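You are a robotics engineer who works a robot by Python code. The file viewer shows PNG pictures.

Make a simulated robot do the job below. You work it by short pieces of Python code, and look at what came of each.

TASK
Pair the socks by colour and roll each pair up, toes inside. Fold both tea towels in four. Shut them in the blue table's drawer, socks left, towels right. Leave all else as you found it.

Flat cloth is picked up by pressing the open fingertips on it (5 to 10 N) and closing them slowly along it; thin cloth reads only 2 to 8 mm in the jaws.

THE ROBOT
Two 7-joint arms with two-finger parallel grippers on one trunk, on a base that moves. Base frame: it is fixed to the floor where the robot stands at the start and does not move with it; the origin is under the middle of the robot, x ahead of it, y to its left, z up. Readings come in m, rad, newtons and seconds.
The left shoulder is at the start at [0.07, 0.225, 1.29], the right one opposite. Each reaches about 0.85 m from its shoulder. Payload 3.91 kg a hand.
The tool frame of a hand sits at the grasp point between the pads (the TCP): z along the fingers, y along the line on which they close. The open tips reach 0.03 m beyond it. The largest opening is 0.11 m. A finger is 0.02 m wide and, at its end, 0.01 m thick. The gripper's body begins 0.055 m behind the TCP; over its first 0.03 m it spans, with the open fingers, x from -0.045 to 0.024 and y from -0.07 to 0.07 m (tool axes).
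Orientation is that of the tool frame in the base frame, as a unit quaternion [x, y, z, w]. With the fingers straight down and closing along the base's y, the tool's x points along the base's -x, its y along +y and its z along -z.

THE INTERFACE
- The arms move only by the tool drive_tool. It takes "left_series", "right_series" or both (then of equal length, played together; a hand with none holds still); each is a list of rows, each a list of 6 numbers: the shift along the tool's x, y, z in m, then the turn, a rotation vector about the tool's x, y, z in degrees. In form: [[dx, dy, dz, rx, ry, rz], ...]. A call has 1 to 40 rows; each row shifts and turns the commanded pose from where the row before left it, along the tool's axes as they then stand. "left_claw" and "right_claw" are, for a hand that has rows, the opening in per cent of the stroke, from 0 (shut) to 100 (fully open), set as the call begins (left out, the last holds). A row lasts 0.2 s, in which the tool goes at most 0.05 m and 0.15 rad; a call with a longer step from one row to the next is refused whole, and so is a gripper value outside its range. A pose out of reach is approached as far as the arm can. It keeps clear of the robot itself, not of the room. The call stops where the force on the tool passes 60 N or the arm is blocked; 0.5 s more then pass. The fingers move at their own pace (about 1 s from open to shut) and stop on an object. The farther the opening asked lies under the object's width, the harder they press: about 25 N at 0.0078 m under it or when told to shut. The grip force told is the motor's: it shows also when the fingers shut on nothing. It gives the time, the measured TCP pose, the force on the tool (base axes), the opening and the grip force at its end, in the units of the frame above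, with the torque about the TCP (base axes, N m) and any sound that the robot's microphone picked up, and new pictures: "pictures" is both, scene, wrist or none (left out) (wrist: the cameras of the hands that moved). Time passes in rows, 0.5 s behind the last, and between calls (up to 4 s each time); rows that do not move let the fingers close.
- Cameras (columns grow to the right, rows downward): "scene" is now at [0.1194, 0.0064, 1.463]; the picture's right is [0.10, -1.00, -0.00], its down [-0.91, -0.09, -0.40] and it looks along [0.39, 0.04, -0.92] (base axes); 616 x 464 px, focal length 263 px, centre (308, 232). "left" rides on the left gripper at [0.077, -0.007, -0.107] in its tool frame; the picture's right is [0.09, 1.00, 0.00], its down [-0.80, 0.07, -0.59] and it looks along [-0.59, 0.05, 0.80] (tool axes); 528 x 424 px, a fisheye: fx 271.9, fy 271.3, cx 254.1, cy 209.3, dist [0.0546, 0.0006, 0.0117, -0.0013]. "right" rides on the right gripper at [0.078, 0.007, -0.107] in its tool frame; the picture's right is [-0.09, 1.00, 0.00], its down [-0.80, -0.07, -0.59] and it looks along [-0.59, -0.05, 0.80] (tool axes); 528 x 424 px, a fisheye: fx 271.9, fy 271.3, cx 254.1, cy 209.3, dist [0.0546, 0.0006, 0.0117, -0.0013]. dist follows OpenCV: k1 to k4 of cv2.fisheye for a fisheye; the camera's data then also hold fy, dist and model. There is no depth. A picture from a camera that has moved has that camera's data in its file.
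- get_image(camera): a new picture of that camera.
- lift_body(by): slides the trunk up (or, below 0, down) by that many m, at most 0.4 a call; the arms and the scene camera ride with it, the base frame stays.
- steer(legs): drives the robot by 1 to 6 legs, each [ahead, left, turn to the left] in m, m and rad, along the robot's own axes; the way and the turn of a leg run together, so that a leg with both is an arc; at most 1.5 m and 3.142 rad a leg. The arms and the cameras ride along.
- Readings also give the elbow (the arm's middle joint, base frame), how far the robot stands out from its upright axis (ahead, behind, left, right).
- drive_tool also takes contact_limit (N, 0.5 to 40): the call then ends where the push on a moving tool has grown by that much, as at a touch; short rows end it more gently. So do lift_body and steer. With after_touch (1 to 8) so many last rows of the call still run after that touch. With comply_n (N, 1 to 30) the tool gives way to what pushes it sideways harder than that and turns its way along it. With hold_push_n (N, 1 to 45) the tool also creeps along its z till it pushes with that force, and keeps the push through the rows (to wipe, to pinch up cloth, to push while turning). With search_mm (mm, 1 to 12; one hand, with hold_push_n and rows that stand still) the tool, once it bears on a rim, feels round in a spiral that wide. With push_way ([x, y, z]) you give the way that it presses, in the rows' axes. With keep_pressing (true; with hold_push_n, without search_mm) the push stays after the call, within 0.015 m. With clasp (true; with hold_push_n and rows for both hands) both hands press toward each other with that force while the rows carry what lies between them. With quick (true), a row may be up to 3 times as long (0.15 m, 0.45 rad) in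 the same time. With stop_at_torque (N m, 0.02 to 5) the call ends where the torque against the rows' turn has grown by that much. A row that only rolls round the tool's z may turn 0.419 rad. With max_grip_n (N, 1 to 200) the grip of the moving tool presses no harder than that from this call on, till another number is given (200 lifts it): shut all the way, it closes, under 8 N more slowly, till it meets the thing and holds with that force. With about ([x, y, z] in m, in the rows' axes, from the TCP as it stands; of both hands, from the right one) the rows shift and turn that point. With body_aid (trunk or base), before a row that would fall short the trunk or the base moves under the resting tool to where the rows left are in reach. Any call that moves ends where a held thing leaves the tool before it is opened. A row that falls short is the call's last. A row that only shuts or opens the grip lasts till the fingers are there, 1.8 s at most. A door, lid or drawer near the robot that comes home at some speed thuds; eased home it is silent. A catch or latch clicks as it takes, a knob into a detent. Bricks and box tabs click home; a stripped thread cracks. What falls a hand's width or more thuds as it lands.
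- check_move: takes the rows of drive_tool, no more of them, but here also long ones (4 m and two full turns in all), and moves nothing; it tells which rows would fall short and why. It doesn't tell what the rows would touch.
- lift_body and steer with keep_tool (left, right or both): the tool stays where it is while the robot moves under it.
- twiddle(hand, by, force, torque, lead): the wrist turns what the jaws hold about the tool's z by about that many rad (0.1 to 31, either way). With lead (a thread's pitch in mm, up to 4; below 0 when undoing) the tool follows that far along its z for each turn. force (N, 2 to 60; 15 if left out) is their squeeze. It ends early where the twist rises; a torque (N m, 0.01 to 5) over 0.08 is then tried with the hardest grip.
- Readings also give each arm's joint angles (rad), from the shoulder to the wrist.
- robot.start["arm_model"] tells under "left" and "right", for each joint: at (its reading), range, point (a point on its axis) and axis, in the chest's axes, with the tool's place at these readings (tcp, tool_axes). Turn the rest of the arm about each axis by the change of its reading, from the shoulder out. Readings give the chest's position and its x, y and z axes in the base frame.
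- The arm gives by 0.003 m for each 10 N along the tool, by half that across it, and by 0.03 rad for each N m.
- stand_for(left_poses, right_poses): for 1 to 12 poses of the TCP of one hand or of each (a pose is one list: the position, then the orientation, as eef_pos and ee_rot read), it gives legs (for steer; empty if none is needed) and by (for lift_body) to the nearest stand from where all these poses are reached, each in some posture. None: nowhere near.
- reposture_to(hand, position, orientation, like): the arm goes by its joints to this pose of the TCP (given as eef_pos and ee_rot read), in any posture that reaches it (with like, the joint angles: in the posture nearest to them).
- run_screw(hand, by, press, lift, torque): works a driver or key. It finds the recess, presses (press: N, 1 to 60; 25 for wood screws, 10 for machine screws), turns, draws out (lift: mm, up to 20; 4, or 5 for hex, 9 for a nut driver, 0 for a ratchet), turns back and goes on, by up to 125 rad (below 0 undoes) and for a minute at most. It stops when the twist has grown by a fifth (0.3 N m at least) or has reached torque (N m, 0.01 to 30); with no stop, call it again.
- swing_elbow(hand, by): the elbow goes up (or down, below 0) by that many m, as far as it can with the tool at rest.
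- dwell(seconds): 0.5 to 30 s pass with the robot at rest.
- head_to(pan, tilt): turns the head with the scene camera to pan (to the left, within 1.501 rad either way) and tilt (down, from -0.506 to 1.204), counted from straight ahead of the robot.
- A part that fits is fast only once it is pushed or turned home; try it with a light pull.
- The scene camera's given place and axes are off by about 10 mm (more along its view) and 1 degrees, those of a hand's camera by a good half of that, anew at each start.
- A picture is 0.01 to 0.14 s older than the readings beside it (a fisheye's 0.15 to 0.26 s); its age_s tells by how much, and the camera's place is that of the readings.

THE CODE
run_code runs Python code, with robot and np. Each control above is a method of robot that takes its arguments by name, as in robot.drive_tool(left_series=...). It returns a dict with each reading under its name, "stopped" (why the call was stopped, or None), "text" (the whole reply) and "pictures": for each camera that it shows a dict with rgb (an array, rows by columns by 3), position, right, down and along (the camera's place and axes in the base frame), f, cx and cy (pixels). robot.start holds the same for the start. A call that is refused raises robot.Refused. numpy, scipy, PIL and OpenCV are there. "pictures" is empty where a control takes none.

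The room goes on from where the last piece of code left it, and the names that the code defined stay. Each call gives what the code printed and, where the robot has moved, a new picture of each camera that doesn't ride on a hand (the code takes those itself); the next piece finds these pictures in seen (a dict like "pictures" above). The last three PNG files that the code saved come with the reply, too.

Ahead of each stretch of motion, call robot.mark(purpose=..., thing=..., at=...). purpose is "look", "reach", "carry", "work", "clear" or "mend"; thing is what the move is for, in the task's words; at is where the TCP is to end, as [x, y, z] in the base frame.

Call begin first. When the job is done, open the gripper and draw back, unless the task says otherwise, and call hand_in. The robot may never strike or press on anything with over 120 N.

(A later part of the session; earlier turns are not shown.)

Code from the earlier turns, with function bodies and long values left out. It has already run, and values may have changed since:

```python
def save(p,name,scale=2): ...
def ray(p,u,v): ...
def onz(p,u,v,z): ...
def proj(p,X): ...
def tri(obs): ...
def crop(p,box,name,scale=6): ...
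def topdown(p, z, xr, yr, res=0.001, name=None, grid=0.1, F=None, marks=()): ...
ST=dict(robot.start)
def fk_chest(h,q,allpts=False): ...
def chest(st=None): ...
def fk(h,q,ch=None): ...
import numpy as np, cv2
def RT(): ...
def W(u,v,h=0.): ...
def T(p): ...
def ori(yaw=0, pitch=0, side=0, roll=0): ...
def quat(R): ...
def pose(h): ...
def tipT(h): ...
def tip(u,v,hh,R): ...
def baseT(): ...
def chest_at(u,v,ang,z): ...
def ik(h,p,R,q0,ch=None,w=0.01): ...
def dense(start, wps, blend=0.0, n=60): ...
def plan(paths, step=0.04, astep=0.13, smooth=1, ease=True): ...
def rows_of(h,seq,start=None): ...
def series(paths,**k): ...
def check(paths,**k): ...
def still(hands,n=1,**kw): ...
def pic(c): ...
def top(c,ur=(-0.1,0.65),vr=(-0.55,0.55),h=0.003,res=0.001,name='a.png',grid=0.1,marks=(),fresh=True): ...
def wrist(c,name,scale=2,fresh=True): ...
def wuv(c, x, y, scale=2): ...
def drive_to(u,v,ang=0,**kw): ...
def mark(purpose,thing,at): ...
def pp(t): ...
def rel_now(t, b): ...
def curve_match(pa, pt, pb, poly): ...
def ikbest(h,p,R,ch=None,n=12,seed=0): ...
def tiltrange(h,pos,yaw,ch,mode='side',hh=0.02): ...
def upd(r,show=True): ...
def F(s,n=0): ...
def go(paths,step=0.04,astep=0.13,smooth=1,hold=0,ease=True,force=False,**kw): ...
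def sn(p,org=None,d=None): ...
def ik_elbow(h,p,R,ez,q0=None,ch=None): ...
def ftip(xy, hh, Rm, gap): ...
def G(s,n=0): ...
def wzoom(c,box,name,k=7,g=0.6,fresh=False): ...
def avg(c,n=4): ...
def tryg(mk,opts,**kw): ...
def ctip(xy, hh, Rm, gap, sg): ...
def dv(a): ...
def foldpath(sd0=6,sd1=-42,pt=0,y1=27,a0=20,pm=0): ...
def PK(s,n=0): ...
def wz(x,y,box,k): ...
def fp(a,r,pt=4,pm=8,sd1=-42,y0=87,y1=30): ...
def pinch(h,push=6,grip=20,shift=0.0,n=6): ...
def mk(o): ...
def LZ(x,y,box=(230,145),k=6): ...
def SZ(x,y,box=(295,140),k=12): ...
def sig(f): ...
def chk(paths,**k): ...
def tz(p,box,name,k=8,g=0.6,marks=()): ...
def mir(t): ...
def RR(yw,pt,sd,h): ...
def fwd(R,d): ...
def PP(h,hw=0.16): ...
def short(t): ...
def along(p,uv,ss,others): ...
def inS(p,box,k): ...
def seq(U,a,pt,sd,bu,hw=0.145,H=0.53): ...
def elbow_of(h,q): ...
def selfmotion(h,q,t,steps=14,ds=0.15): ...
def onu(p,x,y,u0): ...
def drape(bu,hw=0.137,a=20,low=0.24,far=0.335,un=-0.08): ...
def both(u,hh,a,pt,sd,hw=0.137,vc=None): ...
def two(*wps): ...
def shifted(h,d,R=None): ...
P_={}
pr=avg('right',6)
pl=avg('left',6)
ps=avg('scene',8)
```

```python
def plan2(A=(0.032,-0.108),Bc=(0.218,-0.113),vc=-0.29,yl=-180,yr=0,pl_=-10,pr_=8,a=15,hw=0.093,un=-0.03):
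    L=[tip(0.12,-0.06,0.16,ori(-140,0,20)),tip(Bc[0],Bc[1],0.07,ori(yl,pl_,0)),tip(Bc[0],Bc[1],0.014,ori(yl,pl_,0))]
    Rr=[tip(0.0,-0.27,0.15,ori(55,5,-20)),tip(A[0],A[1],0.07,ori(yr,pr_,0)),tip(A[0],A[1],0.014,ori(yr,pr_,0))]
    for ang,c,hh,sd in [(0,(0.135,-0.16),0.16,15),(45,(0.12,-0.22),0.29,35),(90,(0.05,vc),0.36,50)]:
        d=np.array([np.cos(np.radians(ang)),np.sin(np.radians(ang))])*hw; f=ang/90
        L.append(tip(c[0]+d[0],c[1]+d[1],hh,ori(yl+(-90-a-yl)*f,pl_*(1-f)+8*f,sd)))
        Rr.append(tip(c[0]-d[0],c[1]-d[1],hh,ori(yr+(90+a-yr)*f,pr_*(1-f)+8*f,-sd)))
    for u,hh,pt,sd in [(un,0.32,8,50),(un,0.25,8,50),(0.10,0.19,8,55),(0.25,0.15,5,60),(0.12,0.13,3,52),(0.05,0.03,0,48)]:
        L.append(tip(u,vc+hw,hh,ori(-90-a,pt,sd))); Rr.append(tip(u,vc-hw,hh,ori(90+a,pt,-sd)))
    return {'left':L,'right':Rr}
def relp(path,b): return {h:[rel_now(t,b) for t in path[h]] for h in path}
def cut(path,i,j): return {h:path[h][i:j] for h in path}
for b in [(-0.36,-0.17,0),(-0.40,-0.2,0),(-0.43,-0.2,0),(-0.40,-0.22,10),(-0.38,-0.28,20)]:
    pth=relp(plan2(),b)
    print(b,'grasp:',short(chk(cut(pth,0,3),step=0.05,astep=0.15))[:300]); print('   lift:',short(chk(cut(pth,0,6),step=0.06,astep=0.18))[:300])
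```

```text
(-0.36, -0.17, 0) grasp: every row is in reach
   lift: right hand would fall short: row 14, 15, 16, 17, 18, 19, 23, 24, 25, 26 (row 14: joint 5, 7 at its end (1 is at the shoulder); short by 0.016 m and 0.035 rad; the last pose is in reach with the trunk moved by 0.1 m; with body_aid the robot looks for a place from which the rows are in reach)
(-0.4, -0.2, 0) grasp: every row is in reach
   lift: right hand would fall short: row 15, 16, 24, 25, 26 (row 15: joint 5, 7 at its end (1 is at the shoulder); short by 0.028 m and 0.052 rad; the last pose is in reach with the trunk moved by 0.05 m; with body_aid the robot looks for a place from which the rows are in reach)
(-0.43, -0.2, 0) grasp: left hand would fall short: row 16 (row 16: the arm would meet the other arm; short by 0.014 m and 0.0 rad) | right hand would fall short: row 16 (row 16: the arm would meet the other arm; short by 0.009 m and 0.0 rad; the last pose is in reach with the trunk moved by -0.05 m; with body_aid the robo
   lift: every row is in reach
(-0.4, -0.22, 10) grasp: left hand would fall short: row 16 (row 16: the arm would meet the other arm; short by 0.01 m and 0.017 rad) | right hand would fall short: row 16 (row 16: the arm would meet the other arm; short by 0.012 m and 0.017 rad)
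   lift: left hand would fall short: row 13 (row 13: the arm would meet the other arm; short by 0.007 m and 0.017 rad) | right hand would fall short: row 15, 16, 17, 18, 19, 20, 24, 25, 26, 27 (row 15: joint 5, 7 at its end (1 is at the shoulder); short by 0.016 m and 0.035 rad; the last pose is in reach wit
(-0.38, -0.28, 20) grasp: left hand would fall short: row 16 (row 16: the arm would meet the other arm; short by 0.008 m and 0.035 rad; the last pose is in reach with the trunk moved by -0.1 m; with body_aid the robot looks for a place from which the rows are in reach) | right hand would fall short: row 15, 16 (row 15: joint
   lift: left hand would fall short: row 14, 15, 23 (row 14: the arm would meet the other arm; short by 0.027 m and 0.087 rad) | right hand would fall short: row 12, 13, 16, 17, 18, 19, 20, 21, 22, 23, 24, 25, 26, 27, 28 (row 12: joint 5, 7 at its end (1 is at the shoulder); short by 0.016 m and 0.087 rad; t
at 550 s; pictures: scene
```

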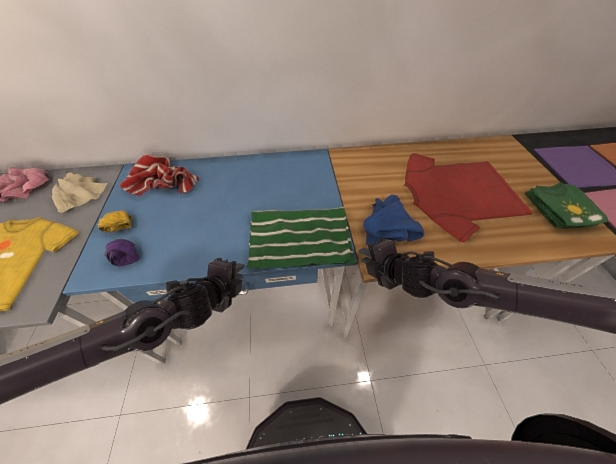

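```python
for b in [(-0.42,-0.2,0),(-0.44,-0.2,0),(-0.43,-0.22,0)]:
  for kw in [dict(yr=15,pr_=14,pl_=-6),dict(yr=20,pr_=16,pl_=-10),dict(yr=15,pr_=16,pl_=-12,yl=-175)]:
    pth=relp(plan2(**kw),b)
    print(b,kw,'grasp:',short(chk(cut(pth,0,3),step=0.05,astep=0.15))[:200]); print('   all:',short(chk(pth,step=0.075,astep=0.22))[:400])
```

```text
(-0.42, -0.2, 0) {'yr': 15, 'pr_': 14, 'pl_': -6} grasp: every row is in reach
   all: right hand would fall short: row 19, 20, 21 (row 19: joint 4 at its end (1 is at the shoulder); short by 0.021 m and 0.14 rad)
(-0.42, -0.2, 0) {'yr': 20, 'pr_': 16, 'pl_': -10} grasp: every row is in reach
   all: right hand would fall short: row 19, 20, 21 (row 19: joint 4 at its end (1 is at the shoulder); short by 0.027 m and 0.14 rad)
(-0.42, -0.2, 0) {'yr': 15, 'pr_': 16, 'pl_': -12, 'yl': -175} grasp: every row is in reach
   all: right hand would fall short: row 19, 20, 21 (row 19: joint 4 at its end (1 is at the shoulder); short by 0.022 m and 0.122 rad)
(-0.44, -0.2, 0) {'yr': 15, 'pr_': 14, 'pl_': -6} grasp: every row is in reach
   all: right hand would fall short: row 20, 21 (row 20: joint 3, 4 at its end (1 is at the shoulder); short by 0.046 m and 0.0 rad)
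(-0.44, -0.2, 0) {'yr': 20, 'pr_': 16, 'pl_': -10} grasp: every row is in reach
   all: right hand would fall short: row 20, 21 (row 20: joint 4, 5 at its end (1 is at the shoulder); short by 0.037 m and 0.0 rad)
(-0.44, -0.2, 0) {'yr': 15, 'pr_': 16, 'pl_': -12, 'yl': -175} grasp: every row is in reach
   all: right hand would fall short: row 20, 21 (row 20: joint 4 at its end (1 is at the shoulder); short by 0.05 m and 0.0 rad)
(-0.43, -0.22, 0) {'yr': 15, 'pr_': 14, 'pl_': -6} grasp: right hand would fall short: row 15 (row 15: the arm would meet the other arm; short by 0.014 m and 0.0 rad; the last pose is in reach with the trunk moved by -0.05 m; with body_aid the robot looks fo
   all: right hand would fall short: row 19, 20, 21 (row 19: joint 4 at its end (1 is at the shoulder); short by 0.007 m and 0.035 rad)
(-0.43, -0.22, 0) {'yr': 20, 'pr_': 16, 'pl_': -10} grasp: every row is in reach
   all: right hand would fall short: row 19, 20, 21 (row 19: joint 4 at its end (1 is at the shoulder); short by 0.014 m and 0.07 rad)
(-0.43, -0.22, 0) {'yr': 15, 'pr_': 16, 'pl_': -12, 'yl': -175} grasp: every row is in reach
   all: right hand would fall short: row 19, 20, 21 (row 19: joint 4 at its end (1 is at the shoulder); short by 0.009 m and 0.052 rad)
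at 550 s; pictures: scene
```

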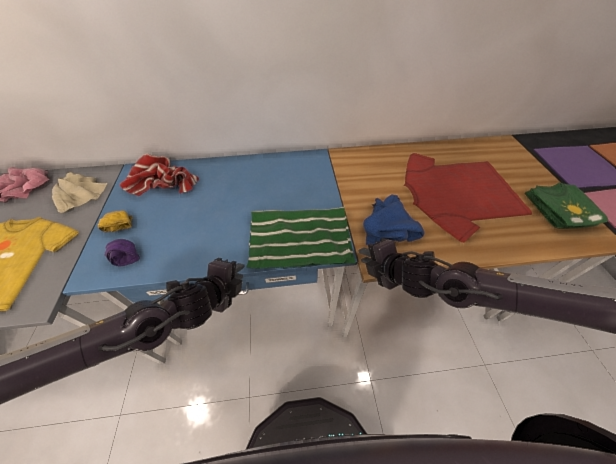

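```python
import dis,io
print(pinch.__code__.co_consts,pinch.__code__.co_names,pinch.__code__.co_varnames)
b=(-0.42,-0.2,0)
RLg=ori(-180,-6,4); RRg=ori(15,14,-4)
pth={'left':[tip(0.12,-0.06,0.16,ori(-140,0,20)),tip(0.218,-0.115,0.075,RLg)],'right':[tip(0.03,-0.27,0.15,ori(55,8,-20)),tip(0.032,-0.112,0.075,RRg)]}
pth=relp(pth,b); print(short(chk(pth,step=0.045,astep=0.145)))
mark('reach','green tea towel',W(0.218,-0.115,0.014))
r=go(pth,step=0.045,astep=0.145,left_claw=42,right_claw=42)
r=drive_to(*b); print(baseT(),tipT('left'),tipT('right'))
top('left',ur=(0.08,0.30),vr=(-0.24,-0.02),h=0.012,res=0.00025,name='b.png',grid=0.02)
top('right',ur=(-0.04,0.18),vr=(-0.24,-0.02),h=0.012,res=0.00025,name='c.png',grid=0.02)
```

```text
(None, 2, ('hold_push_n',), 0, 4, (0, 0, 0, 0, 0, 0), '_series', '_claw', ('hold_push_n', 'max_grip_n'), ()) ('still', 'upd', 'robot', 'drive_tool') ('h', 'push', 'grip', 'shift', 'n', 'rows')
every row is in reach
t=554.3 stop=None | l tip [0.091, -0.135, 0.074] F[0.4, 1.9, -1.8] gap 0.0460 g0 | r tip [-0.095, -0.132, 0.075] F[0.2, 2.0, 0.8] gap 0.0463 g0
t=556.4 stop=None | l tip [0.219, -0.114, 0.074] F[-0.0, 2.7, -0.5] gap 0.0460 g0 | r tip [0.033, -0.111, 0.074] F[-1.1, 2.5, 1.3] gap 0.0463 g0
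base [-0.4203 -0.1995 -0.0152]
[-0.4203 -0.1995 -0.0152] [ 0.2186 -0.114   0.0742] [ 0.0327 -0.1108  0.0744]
at 556 s; pictures: scene, b.png, c.png
```

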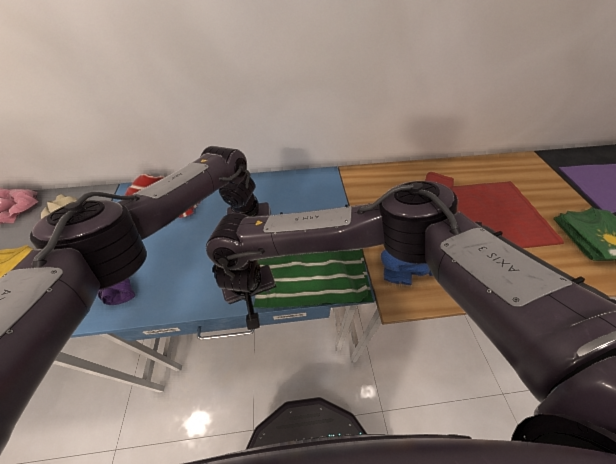

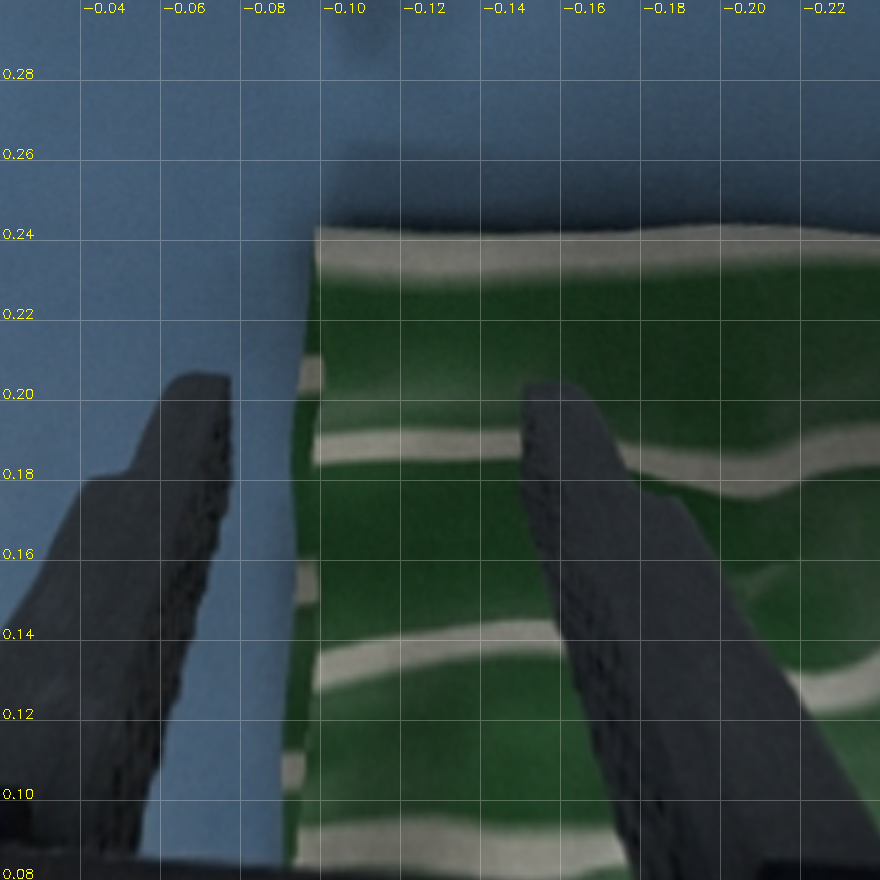

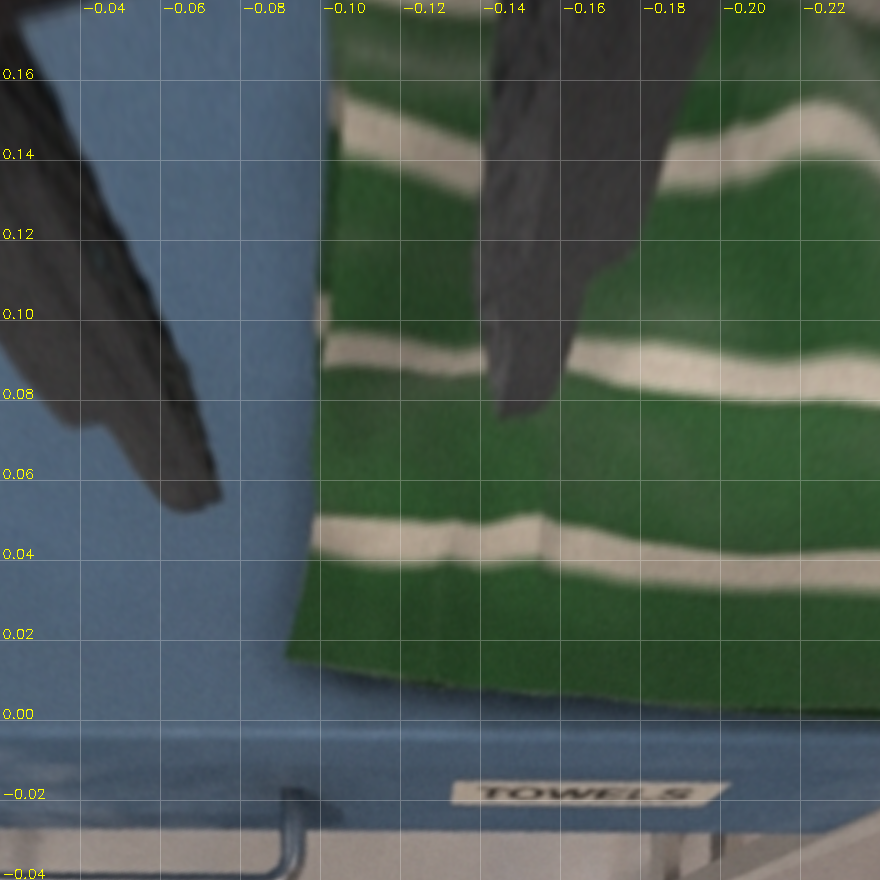

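```python
pth={'left':[tip(0.221,-0.118,0.03,RLg),tip(0.221,-0.118,0.0155,RLg)],'right':[tip(0.031,-0.111,0.03,RRg),tip(0.031,-0.111,0.016,RRg)]}
print(short(chk(pth,step=0.02)))
r=go(pth,step=0.02)
r=still(['left','right'],2,hold_push_n=5)
wrist('left','b.png'); wrist('right','c.png')
```

```text
every row is in reach
t=557.7 stop=None | l tip [0.222, -0.119, 0.015] F[-0.3, 4.5, -0.5] gap 0.0460 g0 | r tip [0.031, -0.111, 0.016] F[0.1, 2.7, 2.0] gap 0.0463 g0
t=558.6 stop=None | l tip [0.223, -0.119, 0.013] F[-0.0, 4.7, 4.2] gap 0.0460 g0 | r tip [0.031, -0.111, 0.016] F[0.7, 2.0, 4.0] gap 0.0463 g0
    {'left_mean force': [-1.65, 4.16, 2.23], 'right_mean force': [-0.76, 2.73, 2.35]}
at 559 s; pictures: scene, b.png, c.png
```

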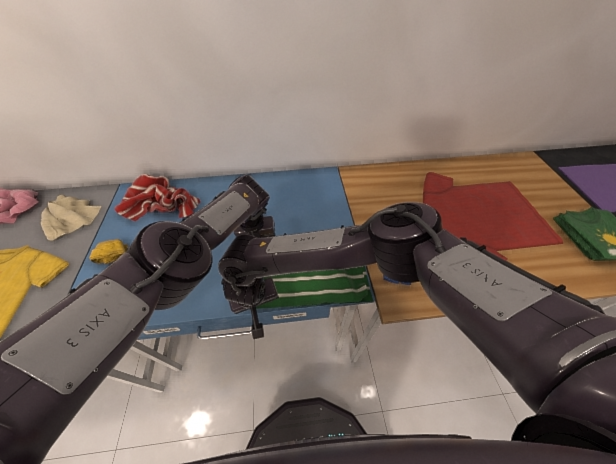

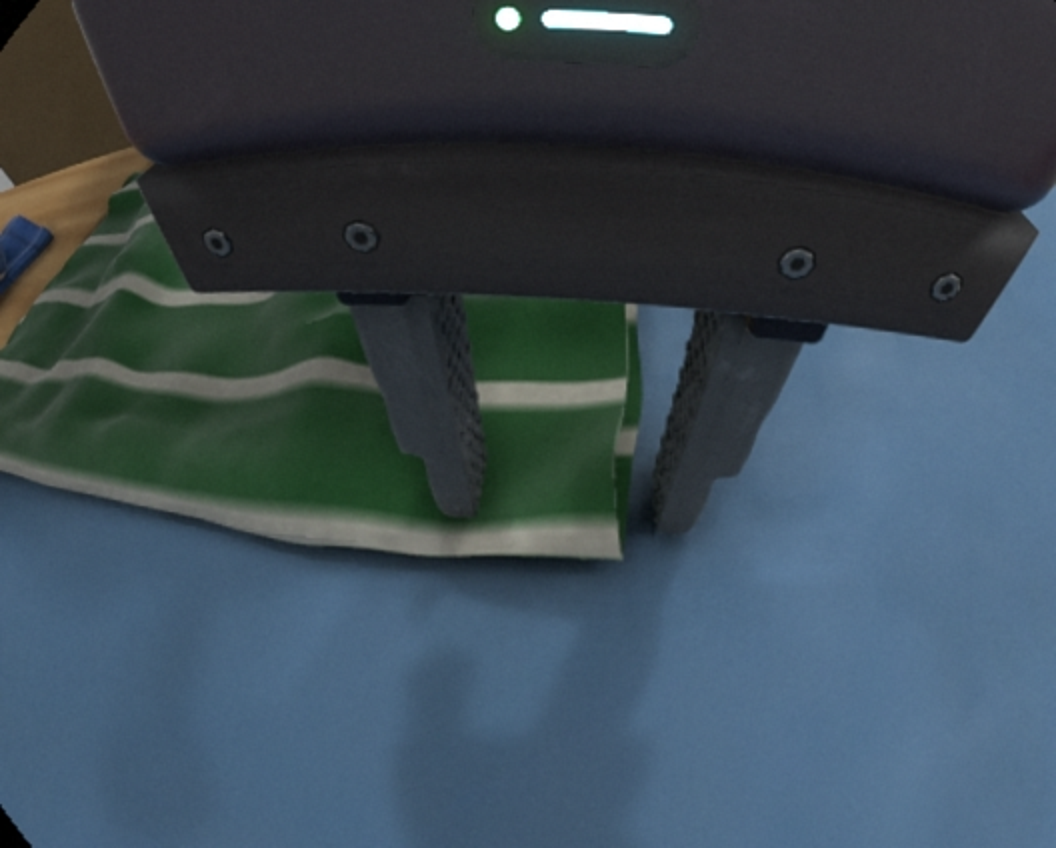

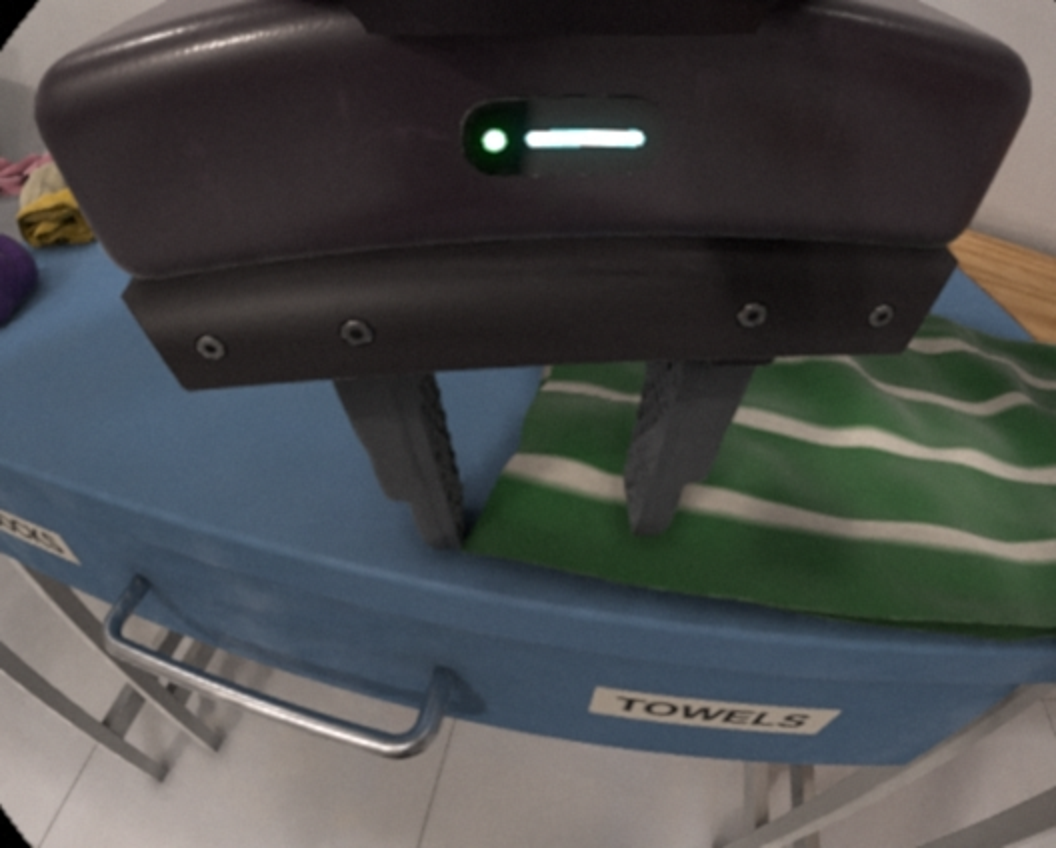

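```python
r=still(['left','right'],2,hold_push_n=7)
z=[[0]*6]*7
r=robot.drive_tool(left_series=z,right_series=z,left_claw=0,right_claw=0,hold_push_n=6,max_grip_n=22); upd(r)
pl=pic('left'); pr=pic('right')
tz(pl,(180,170,380,330),'b.png',5,0.55); tz(pr,(170,170,370,330),'c.png',5,0.55)
```

```text
t=559.2 stop=None | l tip [0.223, -0.119, 0.013] F[0.5, 4.6, 5.1] gap 0.0460 g0 | r tip [0.031, -0.111, 0.015] F[-0.8, 0.7, 10.0] gap 0.0463 g0
    {'left_mean force': [-1.77, 4.36, 5.3], 'right_mean force': [0.12, 1.65, 6.12]}
t=562.4 stop=None | l tip [0.223, -0.12, 0.018] F[0.4, 3.6, 6.2] gap 0.0042 g20 | r tip [0.032, -0.111, 0.015] F[-1.1, 1.9, 5.8] gap 0.0021 g25
    {'left_mean force': [-1.46, 3.85, 8.11], 'right_mean force': [-1.45, 1.11, 6.46]}
at 562 s; pictures: scene, b.png, c.png
```

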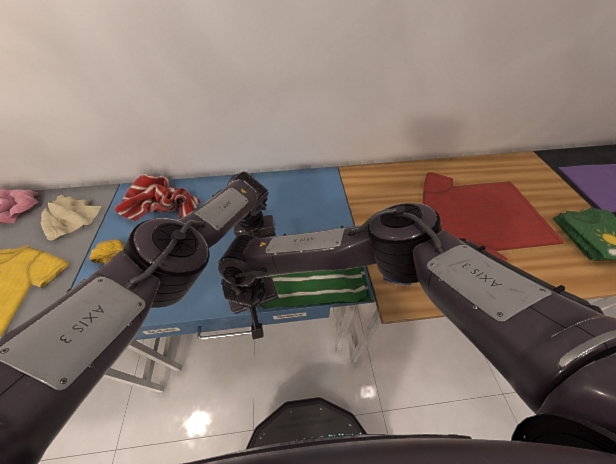

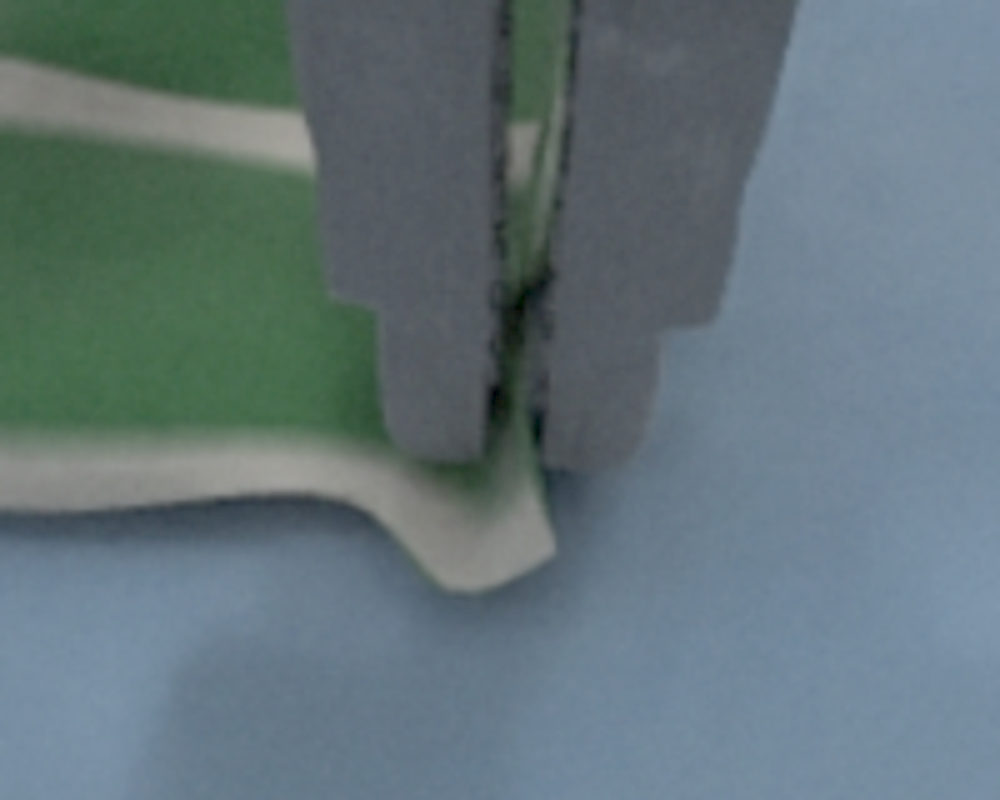

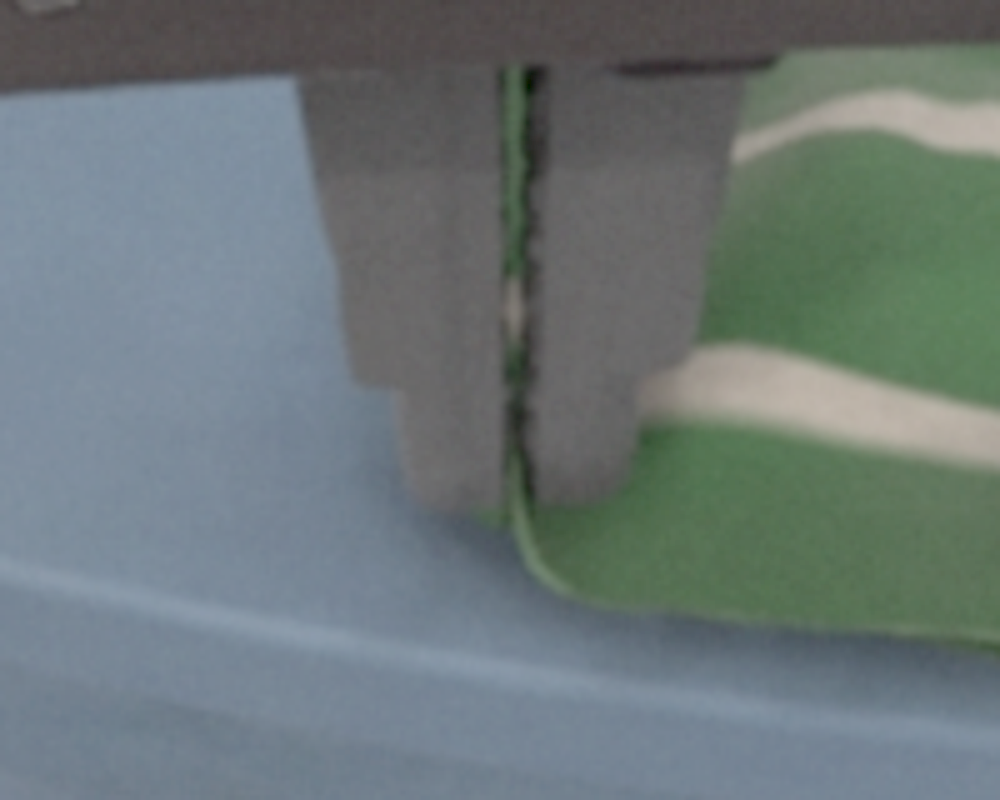

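```python
mark('work','green tea towel',W(0.08,-0.38,0.35))
r=go({'left':[tip(0.221,-0.12,0.04,RLg)],'right':[tip(0.032,-0.112,0.04,RRg)]},step=0.012)
pl=avg('left',2); pr=avg('right',2)
tz(pl,(180,170,380,350),'b.png',5,0.55); tz(pr,(170,170,370,350),'c.png',5,0.55)
```

```text
t=564.2 stop=None | l tip [0.22, -0.118, 0.038] F[0.6, 3.2, 0.5] gap 0.0023 g25 | r tip [0.033, -0.112, 0.038] F[-0.4, 2.4, 1.4] gap 0.0021 g25
at 564 s; pictures: scene, b.png, c.png
```

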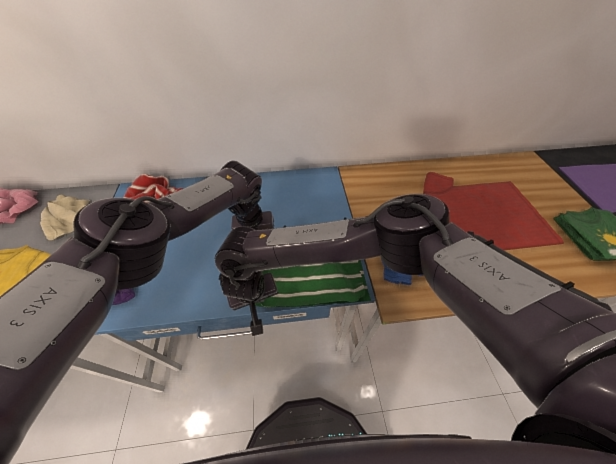

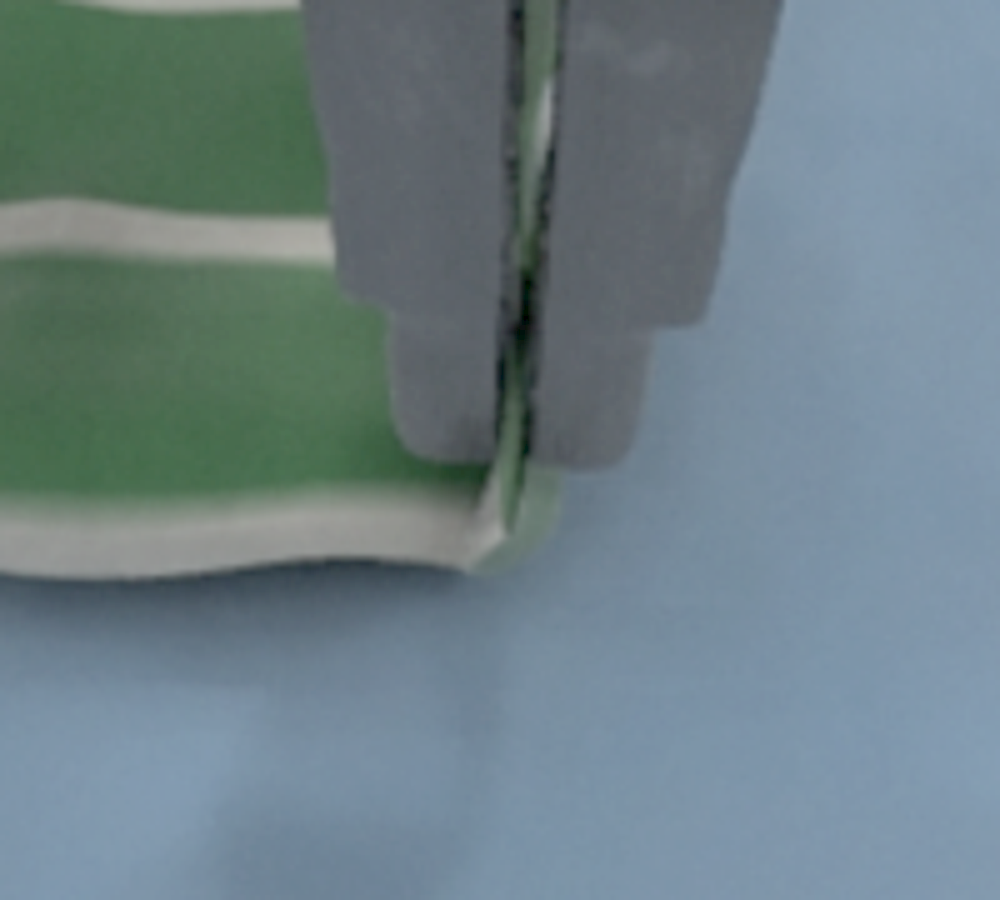

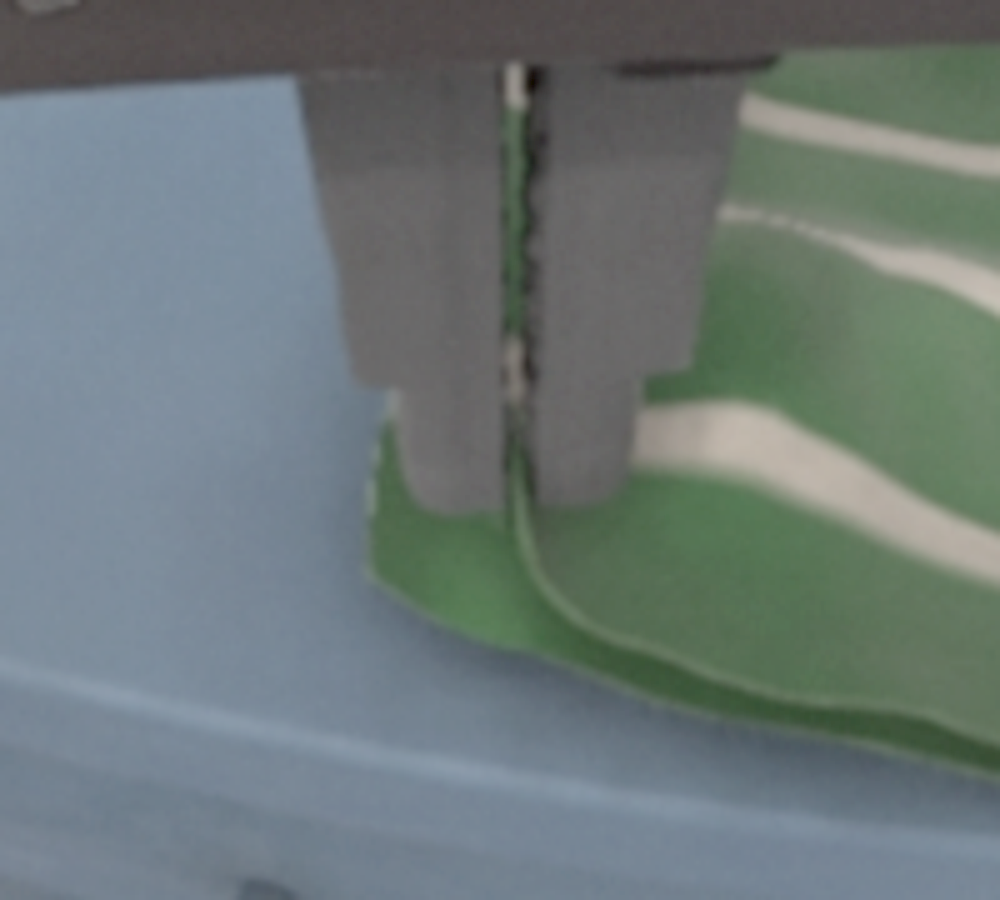

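```python
top('right',ur=(-0.04,0.14),vr=(-0.2,-0.02),h=0.013,res=0.0002,name='c.png',grid=0.02)
for pl_,pr_,yr in [(-6,8,15),(0,4,15),(2,2,15),(0,4,8),(-3,5,10)]:
    RL2=ori(-180,pl_,4); RR2=ori(yr,pr_,-10)
    print(pl_,pr_,yr,short(chk({'left':[tip(0.221,-0.118,0.03,RL2)]*2,'right':[tip(0.036,-0.10,0.035,RR2),tip(0.036,-0.105,0.016,RR2)]},step=0.015)))
```

```text
-6 8 15 left hand would fall short: row 1 (row 1: the arm would meet the other arm; short by 0.003 m and 0.0 rad)
0 4 15 left hand would fall short: row 2 (row 2: the arm would meet the other arm; short by 0.004 m and 0.07 rad) | right hand would fall short: row 2 (row 2: the arm would meet the other arm; short by 0.008 m and 0.122 rad; no clear posture reaches the last pose from here; it does with the base 0.1 m ahead and 0.0 to the left; it does with the tool turned by [0.209, 0.157, 0.017] rad about the base axes; with body_aid the robot looks for a place from which the rows are in reach)
2 2 15 right hand would fall short: row 3 (row 3: the arm would meet the robot's body; short by 0.006 m and 0.07 rad; no clear posture reaches the last pose from here; it does with the base 0.1 m ahead and 0.0 to the left; it does with the tool turned by [0.209, 0.157, 0.017] rad about the base axes; with body_aid the robot looks for a place from which the rows are in reach)
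0 4 8 right hand would fall short: row 3 (row 3: the arm would meet the robot's body; short by 0.006 m and 0.087 rad; no clear posture reaches the last pose from here; it does with the base 0.1 m ahead and 0.0 to the left; it does with the tool turned by [0.227, 0.122, 0.017] rad about the base axes; with body_aid the robot looks for a place from which the rows are in reach)
-3 5 10 left hand would fall short: row 2 (row 2: the arm would meet the other arm; short by 0.004 m and 0.035 rad) | right hand would fall short: row 2 (row 2: the arm would meet the other arm; short by 0.008 m and 0.122 rad; no clear posture reaches the last pose from here; it does with the base 0.1 m ahead and 0.0 to the left; it does with the tool turned by [0.227, 0.14, 0.017] rad about the base axes; with body_aid the robot looks for a place from which the rows are in reach)
at 564 s; pictures: scene, c.png
```

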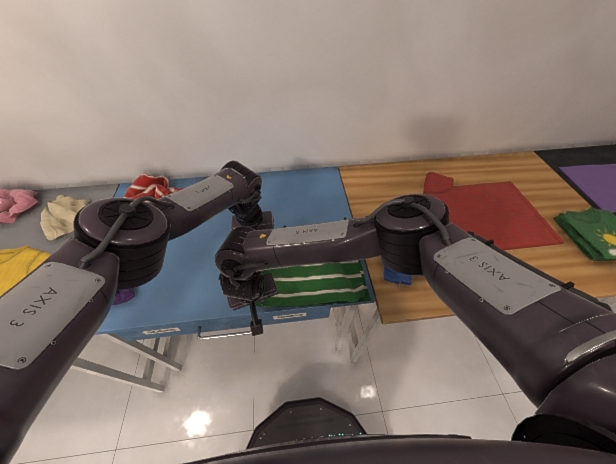

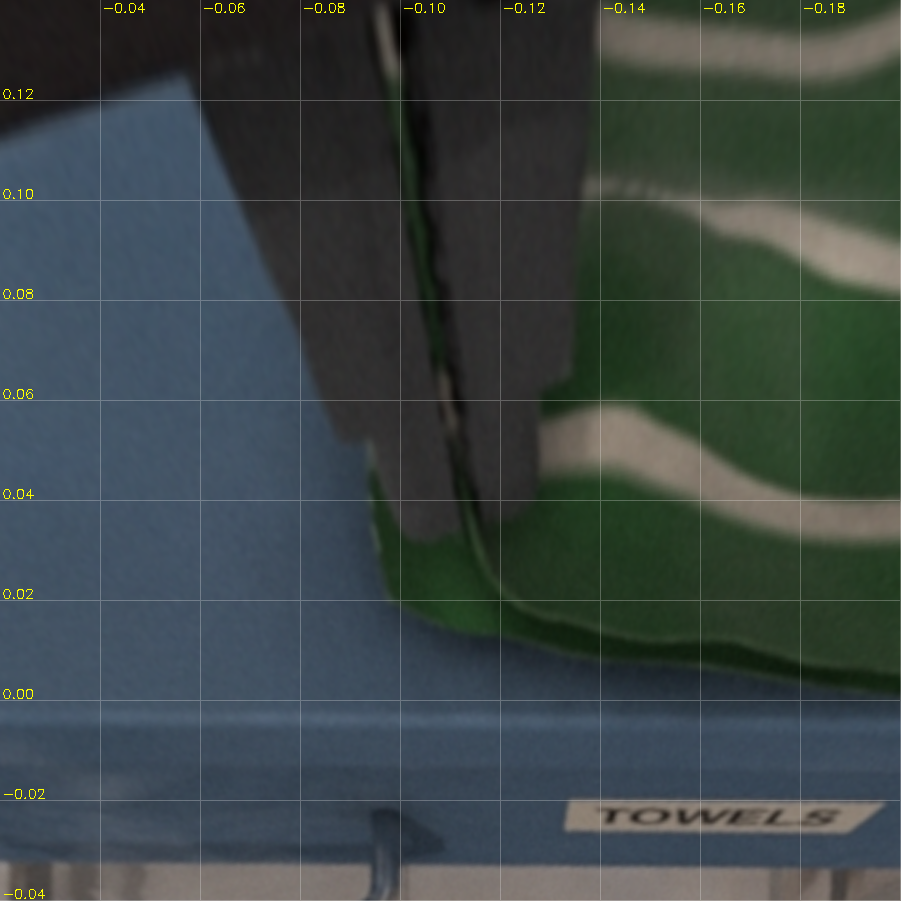

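```python
mark('mend','green tea towel',W(0.039,-0.13,0.015))
def mk(o):
    pl_,pr_,yr=o
    global RL2,RR2
    RL2=ori(-180,pl_,4); RR2=ori(yr,pr_,-9)
    return {'left':[tip(0.221,-0.118,0.034,RL2),tip(0.221,-0.116,0.03,RL2),tip(0.221,-0.116,0.028,RL2)],
            'right':[tip(0.034,-0.108,0.036,RR2),tip(0.039,-0.109,0.032,RR2),tip(0.039,-0.110,0.0195,RR2)]}
r=robot.drive_tool(right_series=[[0]*6]*3,right_claw=49); upd(r)
r,o=tryg(mk,[(-2,11,8),(-2,13,8),(-4,14,10),(-4,16,12)],step=0.008); print(o)
r=still(['right'],2,hold_push_n=6)
pr=avg('right',2); tz(pr,(170,170,370,350),'c.png',5,0.55)
```

```text
t=565.7 stop=None | l tip [0.22, -0.118, 0.038] F[0.7, 3.3, 0.6] gap 0.0023 g25 | r tip [0.032, -0.112, 0.038] F[-0.5, 1.7, 1.0] gap 0.0538 g0
    {'left_mean force': [-0.55, 3.29, 0.66], 'right_mean force': [-1.09, 1.68, 1.06]}
option (-2, 11, 8)
t=569.4 stop=None | l tip [0.221, -0.116, 0.03] F[-1.1, 1.8, -0.5] gap 0.0023 g26 | r tip [0.039, -0.11, 0.019] F[-0.3, 2.3, 1.9] gap 0.0538 g0
(-2, 11, 8)
t=570.2 stop=None | l tip [0.22, -0.116, 0.03] F[-1.2, 1.8, -0.8] gap 0.0023 g25 | r tip [0.04, -0.11, 0.017] F[-1.3, 2.4, 4.8] gap 0.0538 g0
    {'left_mean force': [-1.81, 1.36, -0.62], 'right_mean force': [-1.61, 2.61, 2.43]}
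at 570 s; pictures: scene, c.png
```

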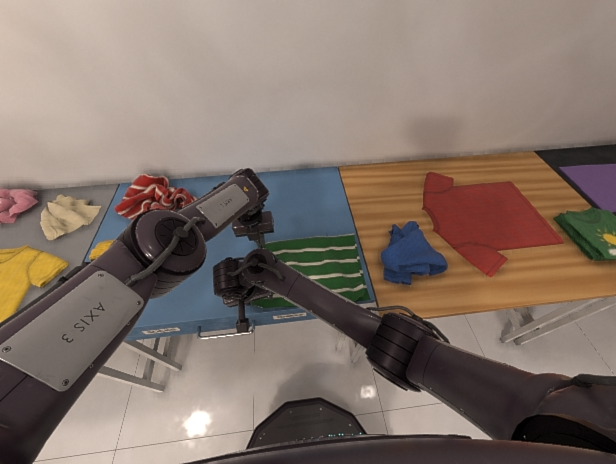

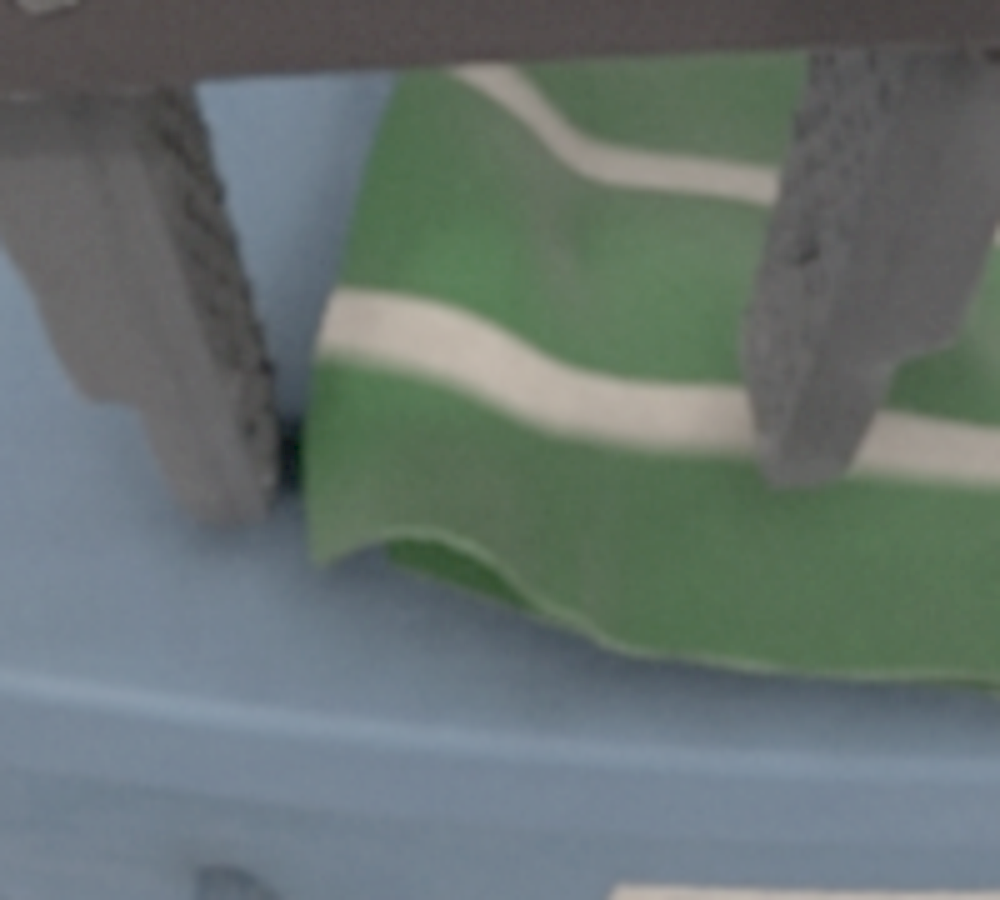

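```python
print(ST['right_joint angles'],T(ST['right_elbow']))
p0,R0=pose('right'); dl=R0.T@(np.array(W(0.002,-0.018,0))-np.array(W(0,0,0)))
rows=[list(dl/8)+[0,0,0]]*8+[[0]*6]*2
r=robot.drive_tool(right_series=rows,right_claw=0,hold_push_n=7,max_grip_n=22); upd(r)
pr=pic('right'); tz(pr,(170,170,370,350),'c.png',5,0.55)
```

```text
[0.518, -0.14, -0.93, 1.082, -0.752, -1.443, 1.531] [-0.1924 -0.3695  0.288 ]
t=572.4 stop=None | l tip [0.219, -0.116, 0.03] F[-1.2, 1.5, -0.8] gap 0.0023 g25 | r tip [0.042, -0.127, 0.015] F[-0.1, 3.9, 7.6] gap 0.0104 g19
    {'left_mean force': [-1.67, 0.99, -0.66], 'right_mean force': [-1.59, 3.23, 6.32]}
at 572 s; pictures: scene, c.png
```

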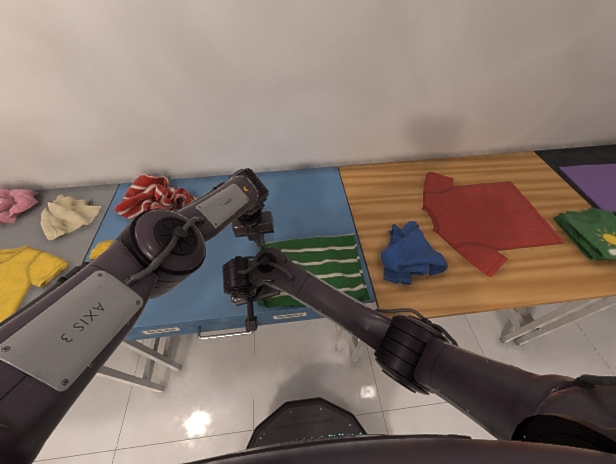

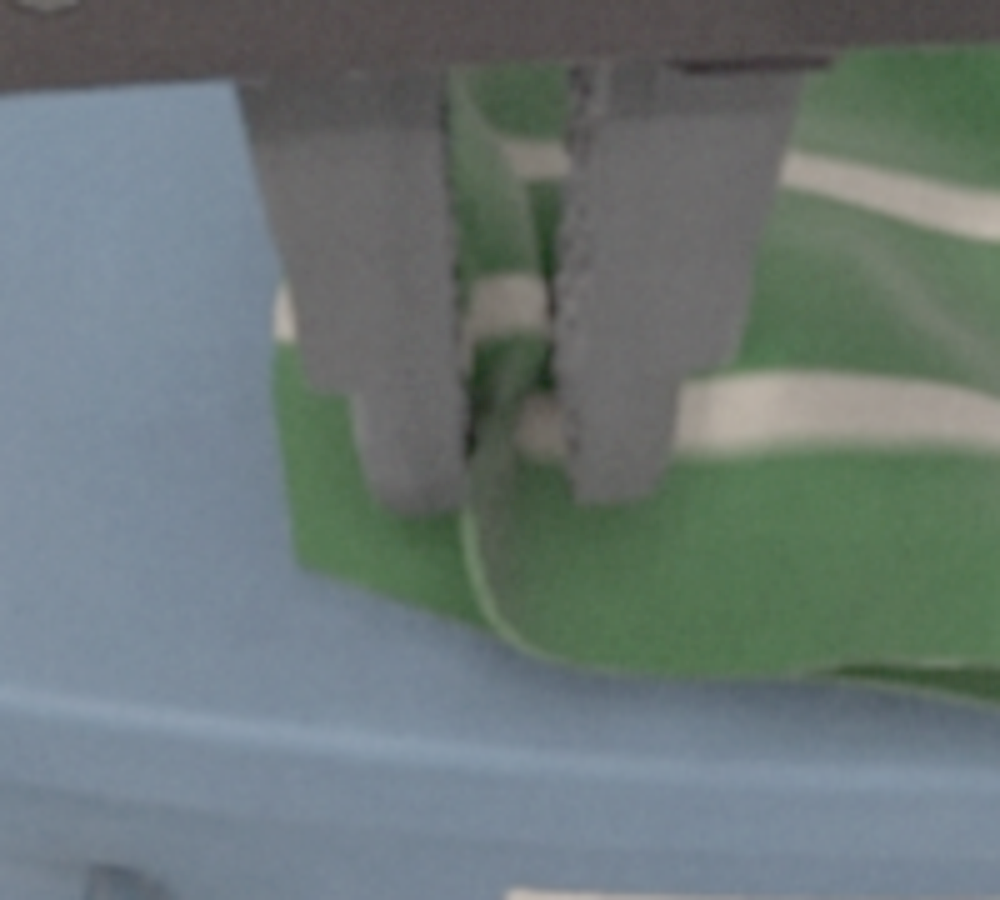

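```python
r=robot.dwell(seconds=0.5); upd(r)
pr=avg('right',4); tz(pr,(170,170,370,350),'c.png',5,0.55)
top('right',ur=(-0.04,0.14),vr=(-0.22,-0.04),h=0.012,res=0.0002,name='b.png',grid=0.02)
top('left',ur=(0.04,0.30),vr=(-0.26,-0.02),h=0.012,res=0.00025,name='a.png',grid=0.02)
print(ST['right_joint angles'])
for pr_,yr,sd in [(5,8,0),(0,8,0),(0,0,0),(0,20,0),(0,45,-8),(0,90,-10)]:
    RL2=ori(-180,0,4); RR2=ori(yr,pr_,sd)
    print(pr_,yr,short(chk({'left':[tip(0.221,-0.116,0.03,RL2)]*2,'right':[tip(0.04,-0.125,0.035,RR2),tip(0.04,-0.125,0.014,RR2)]},step=0.015))[:250])
```

```text
t=573.0 stop=None | l tip [0.219, -0.116, 0.03] F[-1.2, 1.6, -0.8] gap 0.0023 g25 | r tip [0.042, -0.127, 0.015] F[-0.1, 4.0, 7.6] gap 0.0104 g19
    {'left_mean force': [-1.66, 1.01, -0.68], 'right_mean force': [-1.35, 3.73, 7.55]}
[0.496, -0.093, -0.908, 1.134, -0.77, -1.438, 1.525]
5 8 every row is in reach
0 8 every row is in reach
0 0 every row is in reach
0 20 every row is in reach
0 45 every row is in reach
0 90 every row is in reach
at 573 s; pictures: scene, c.png, b.png, a.png
```

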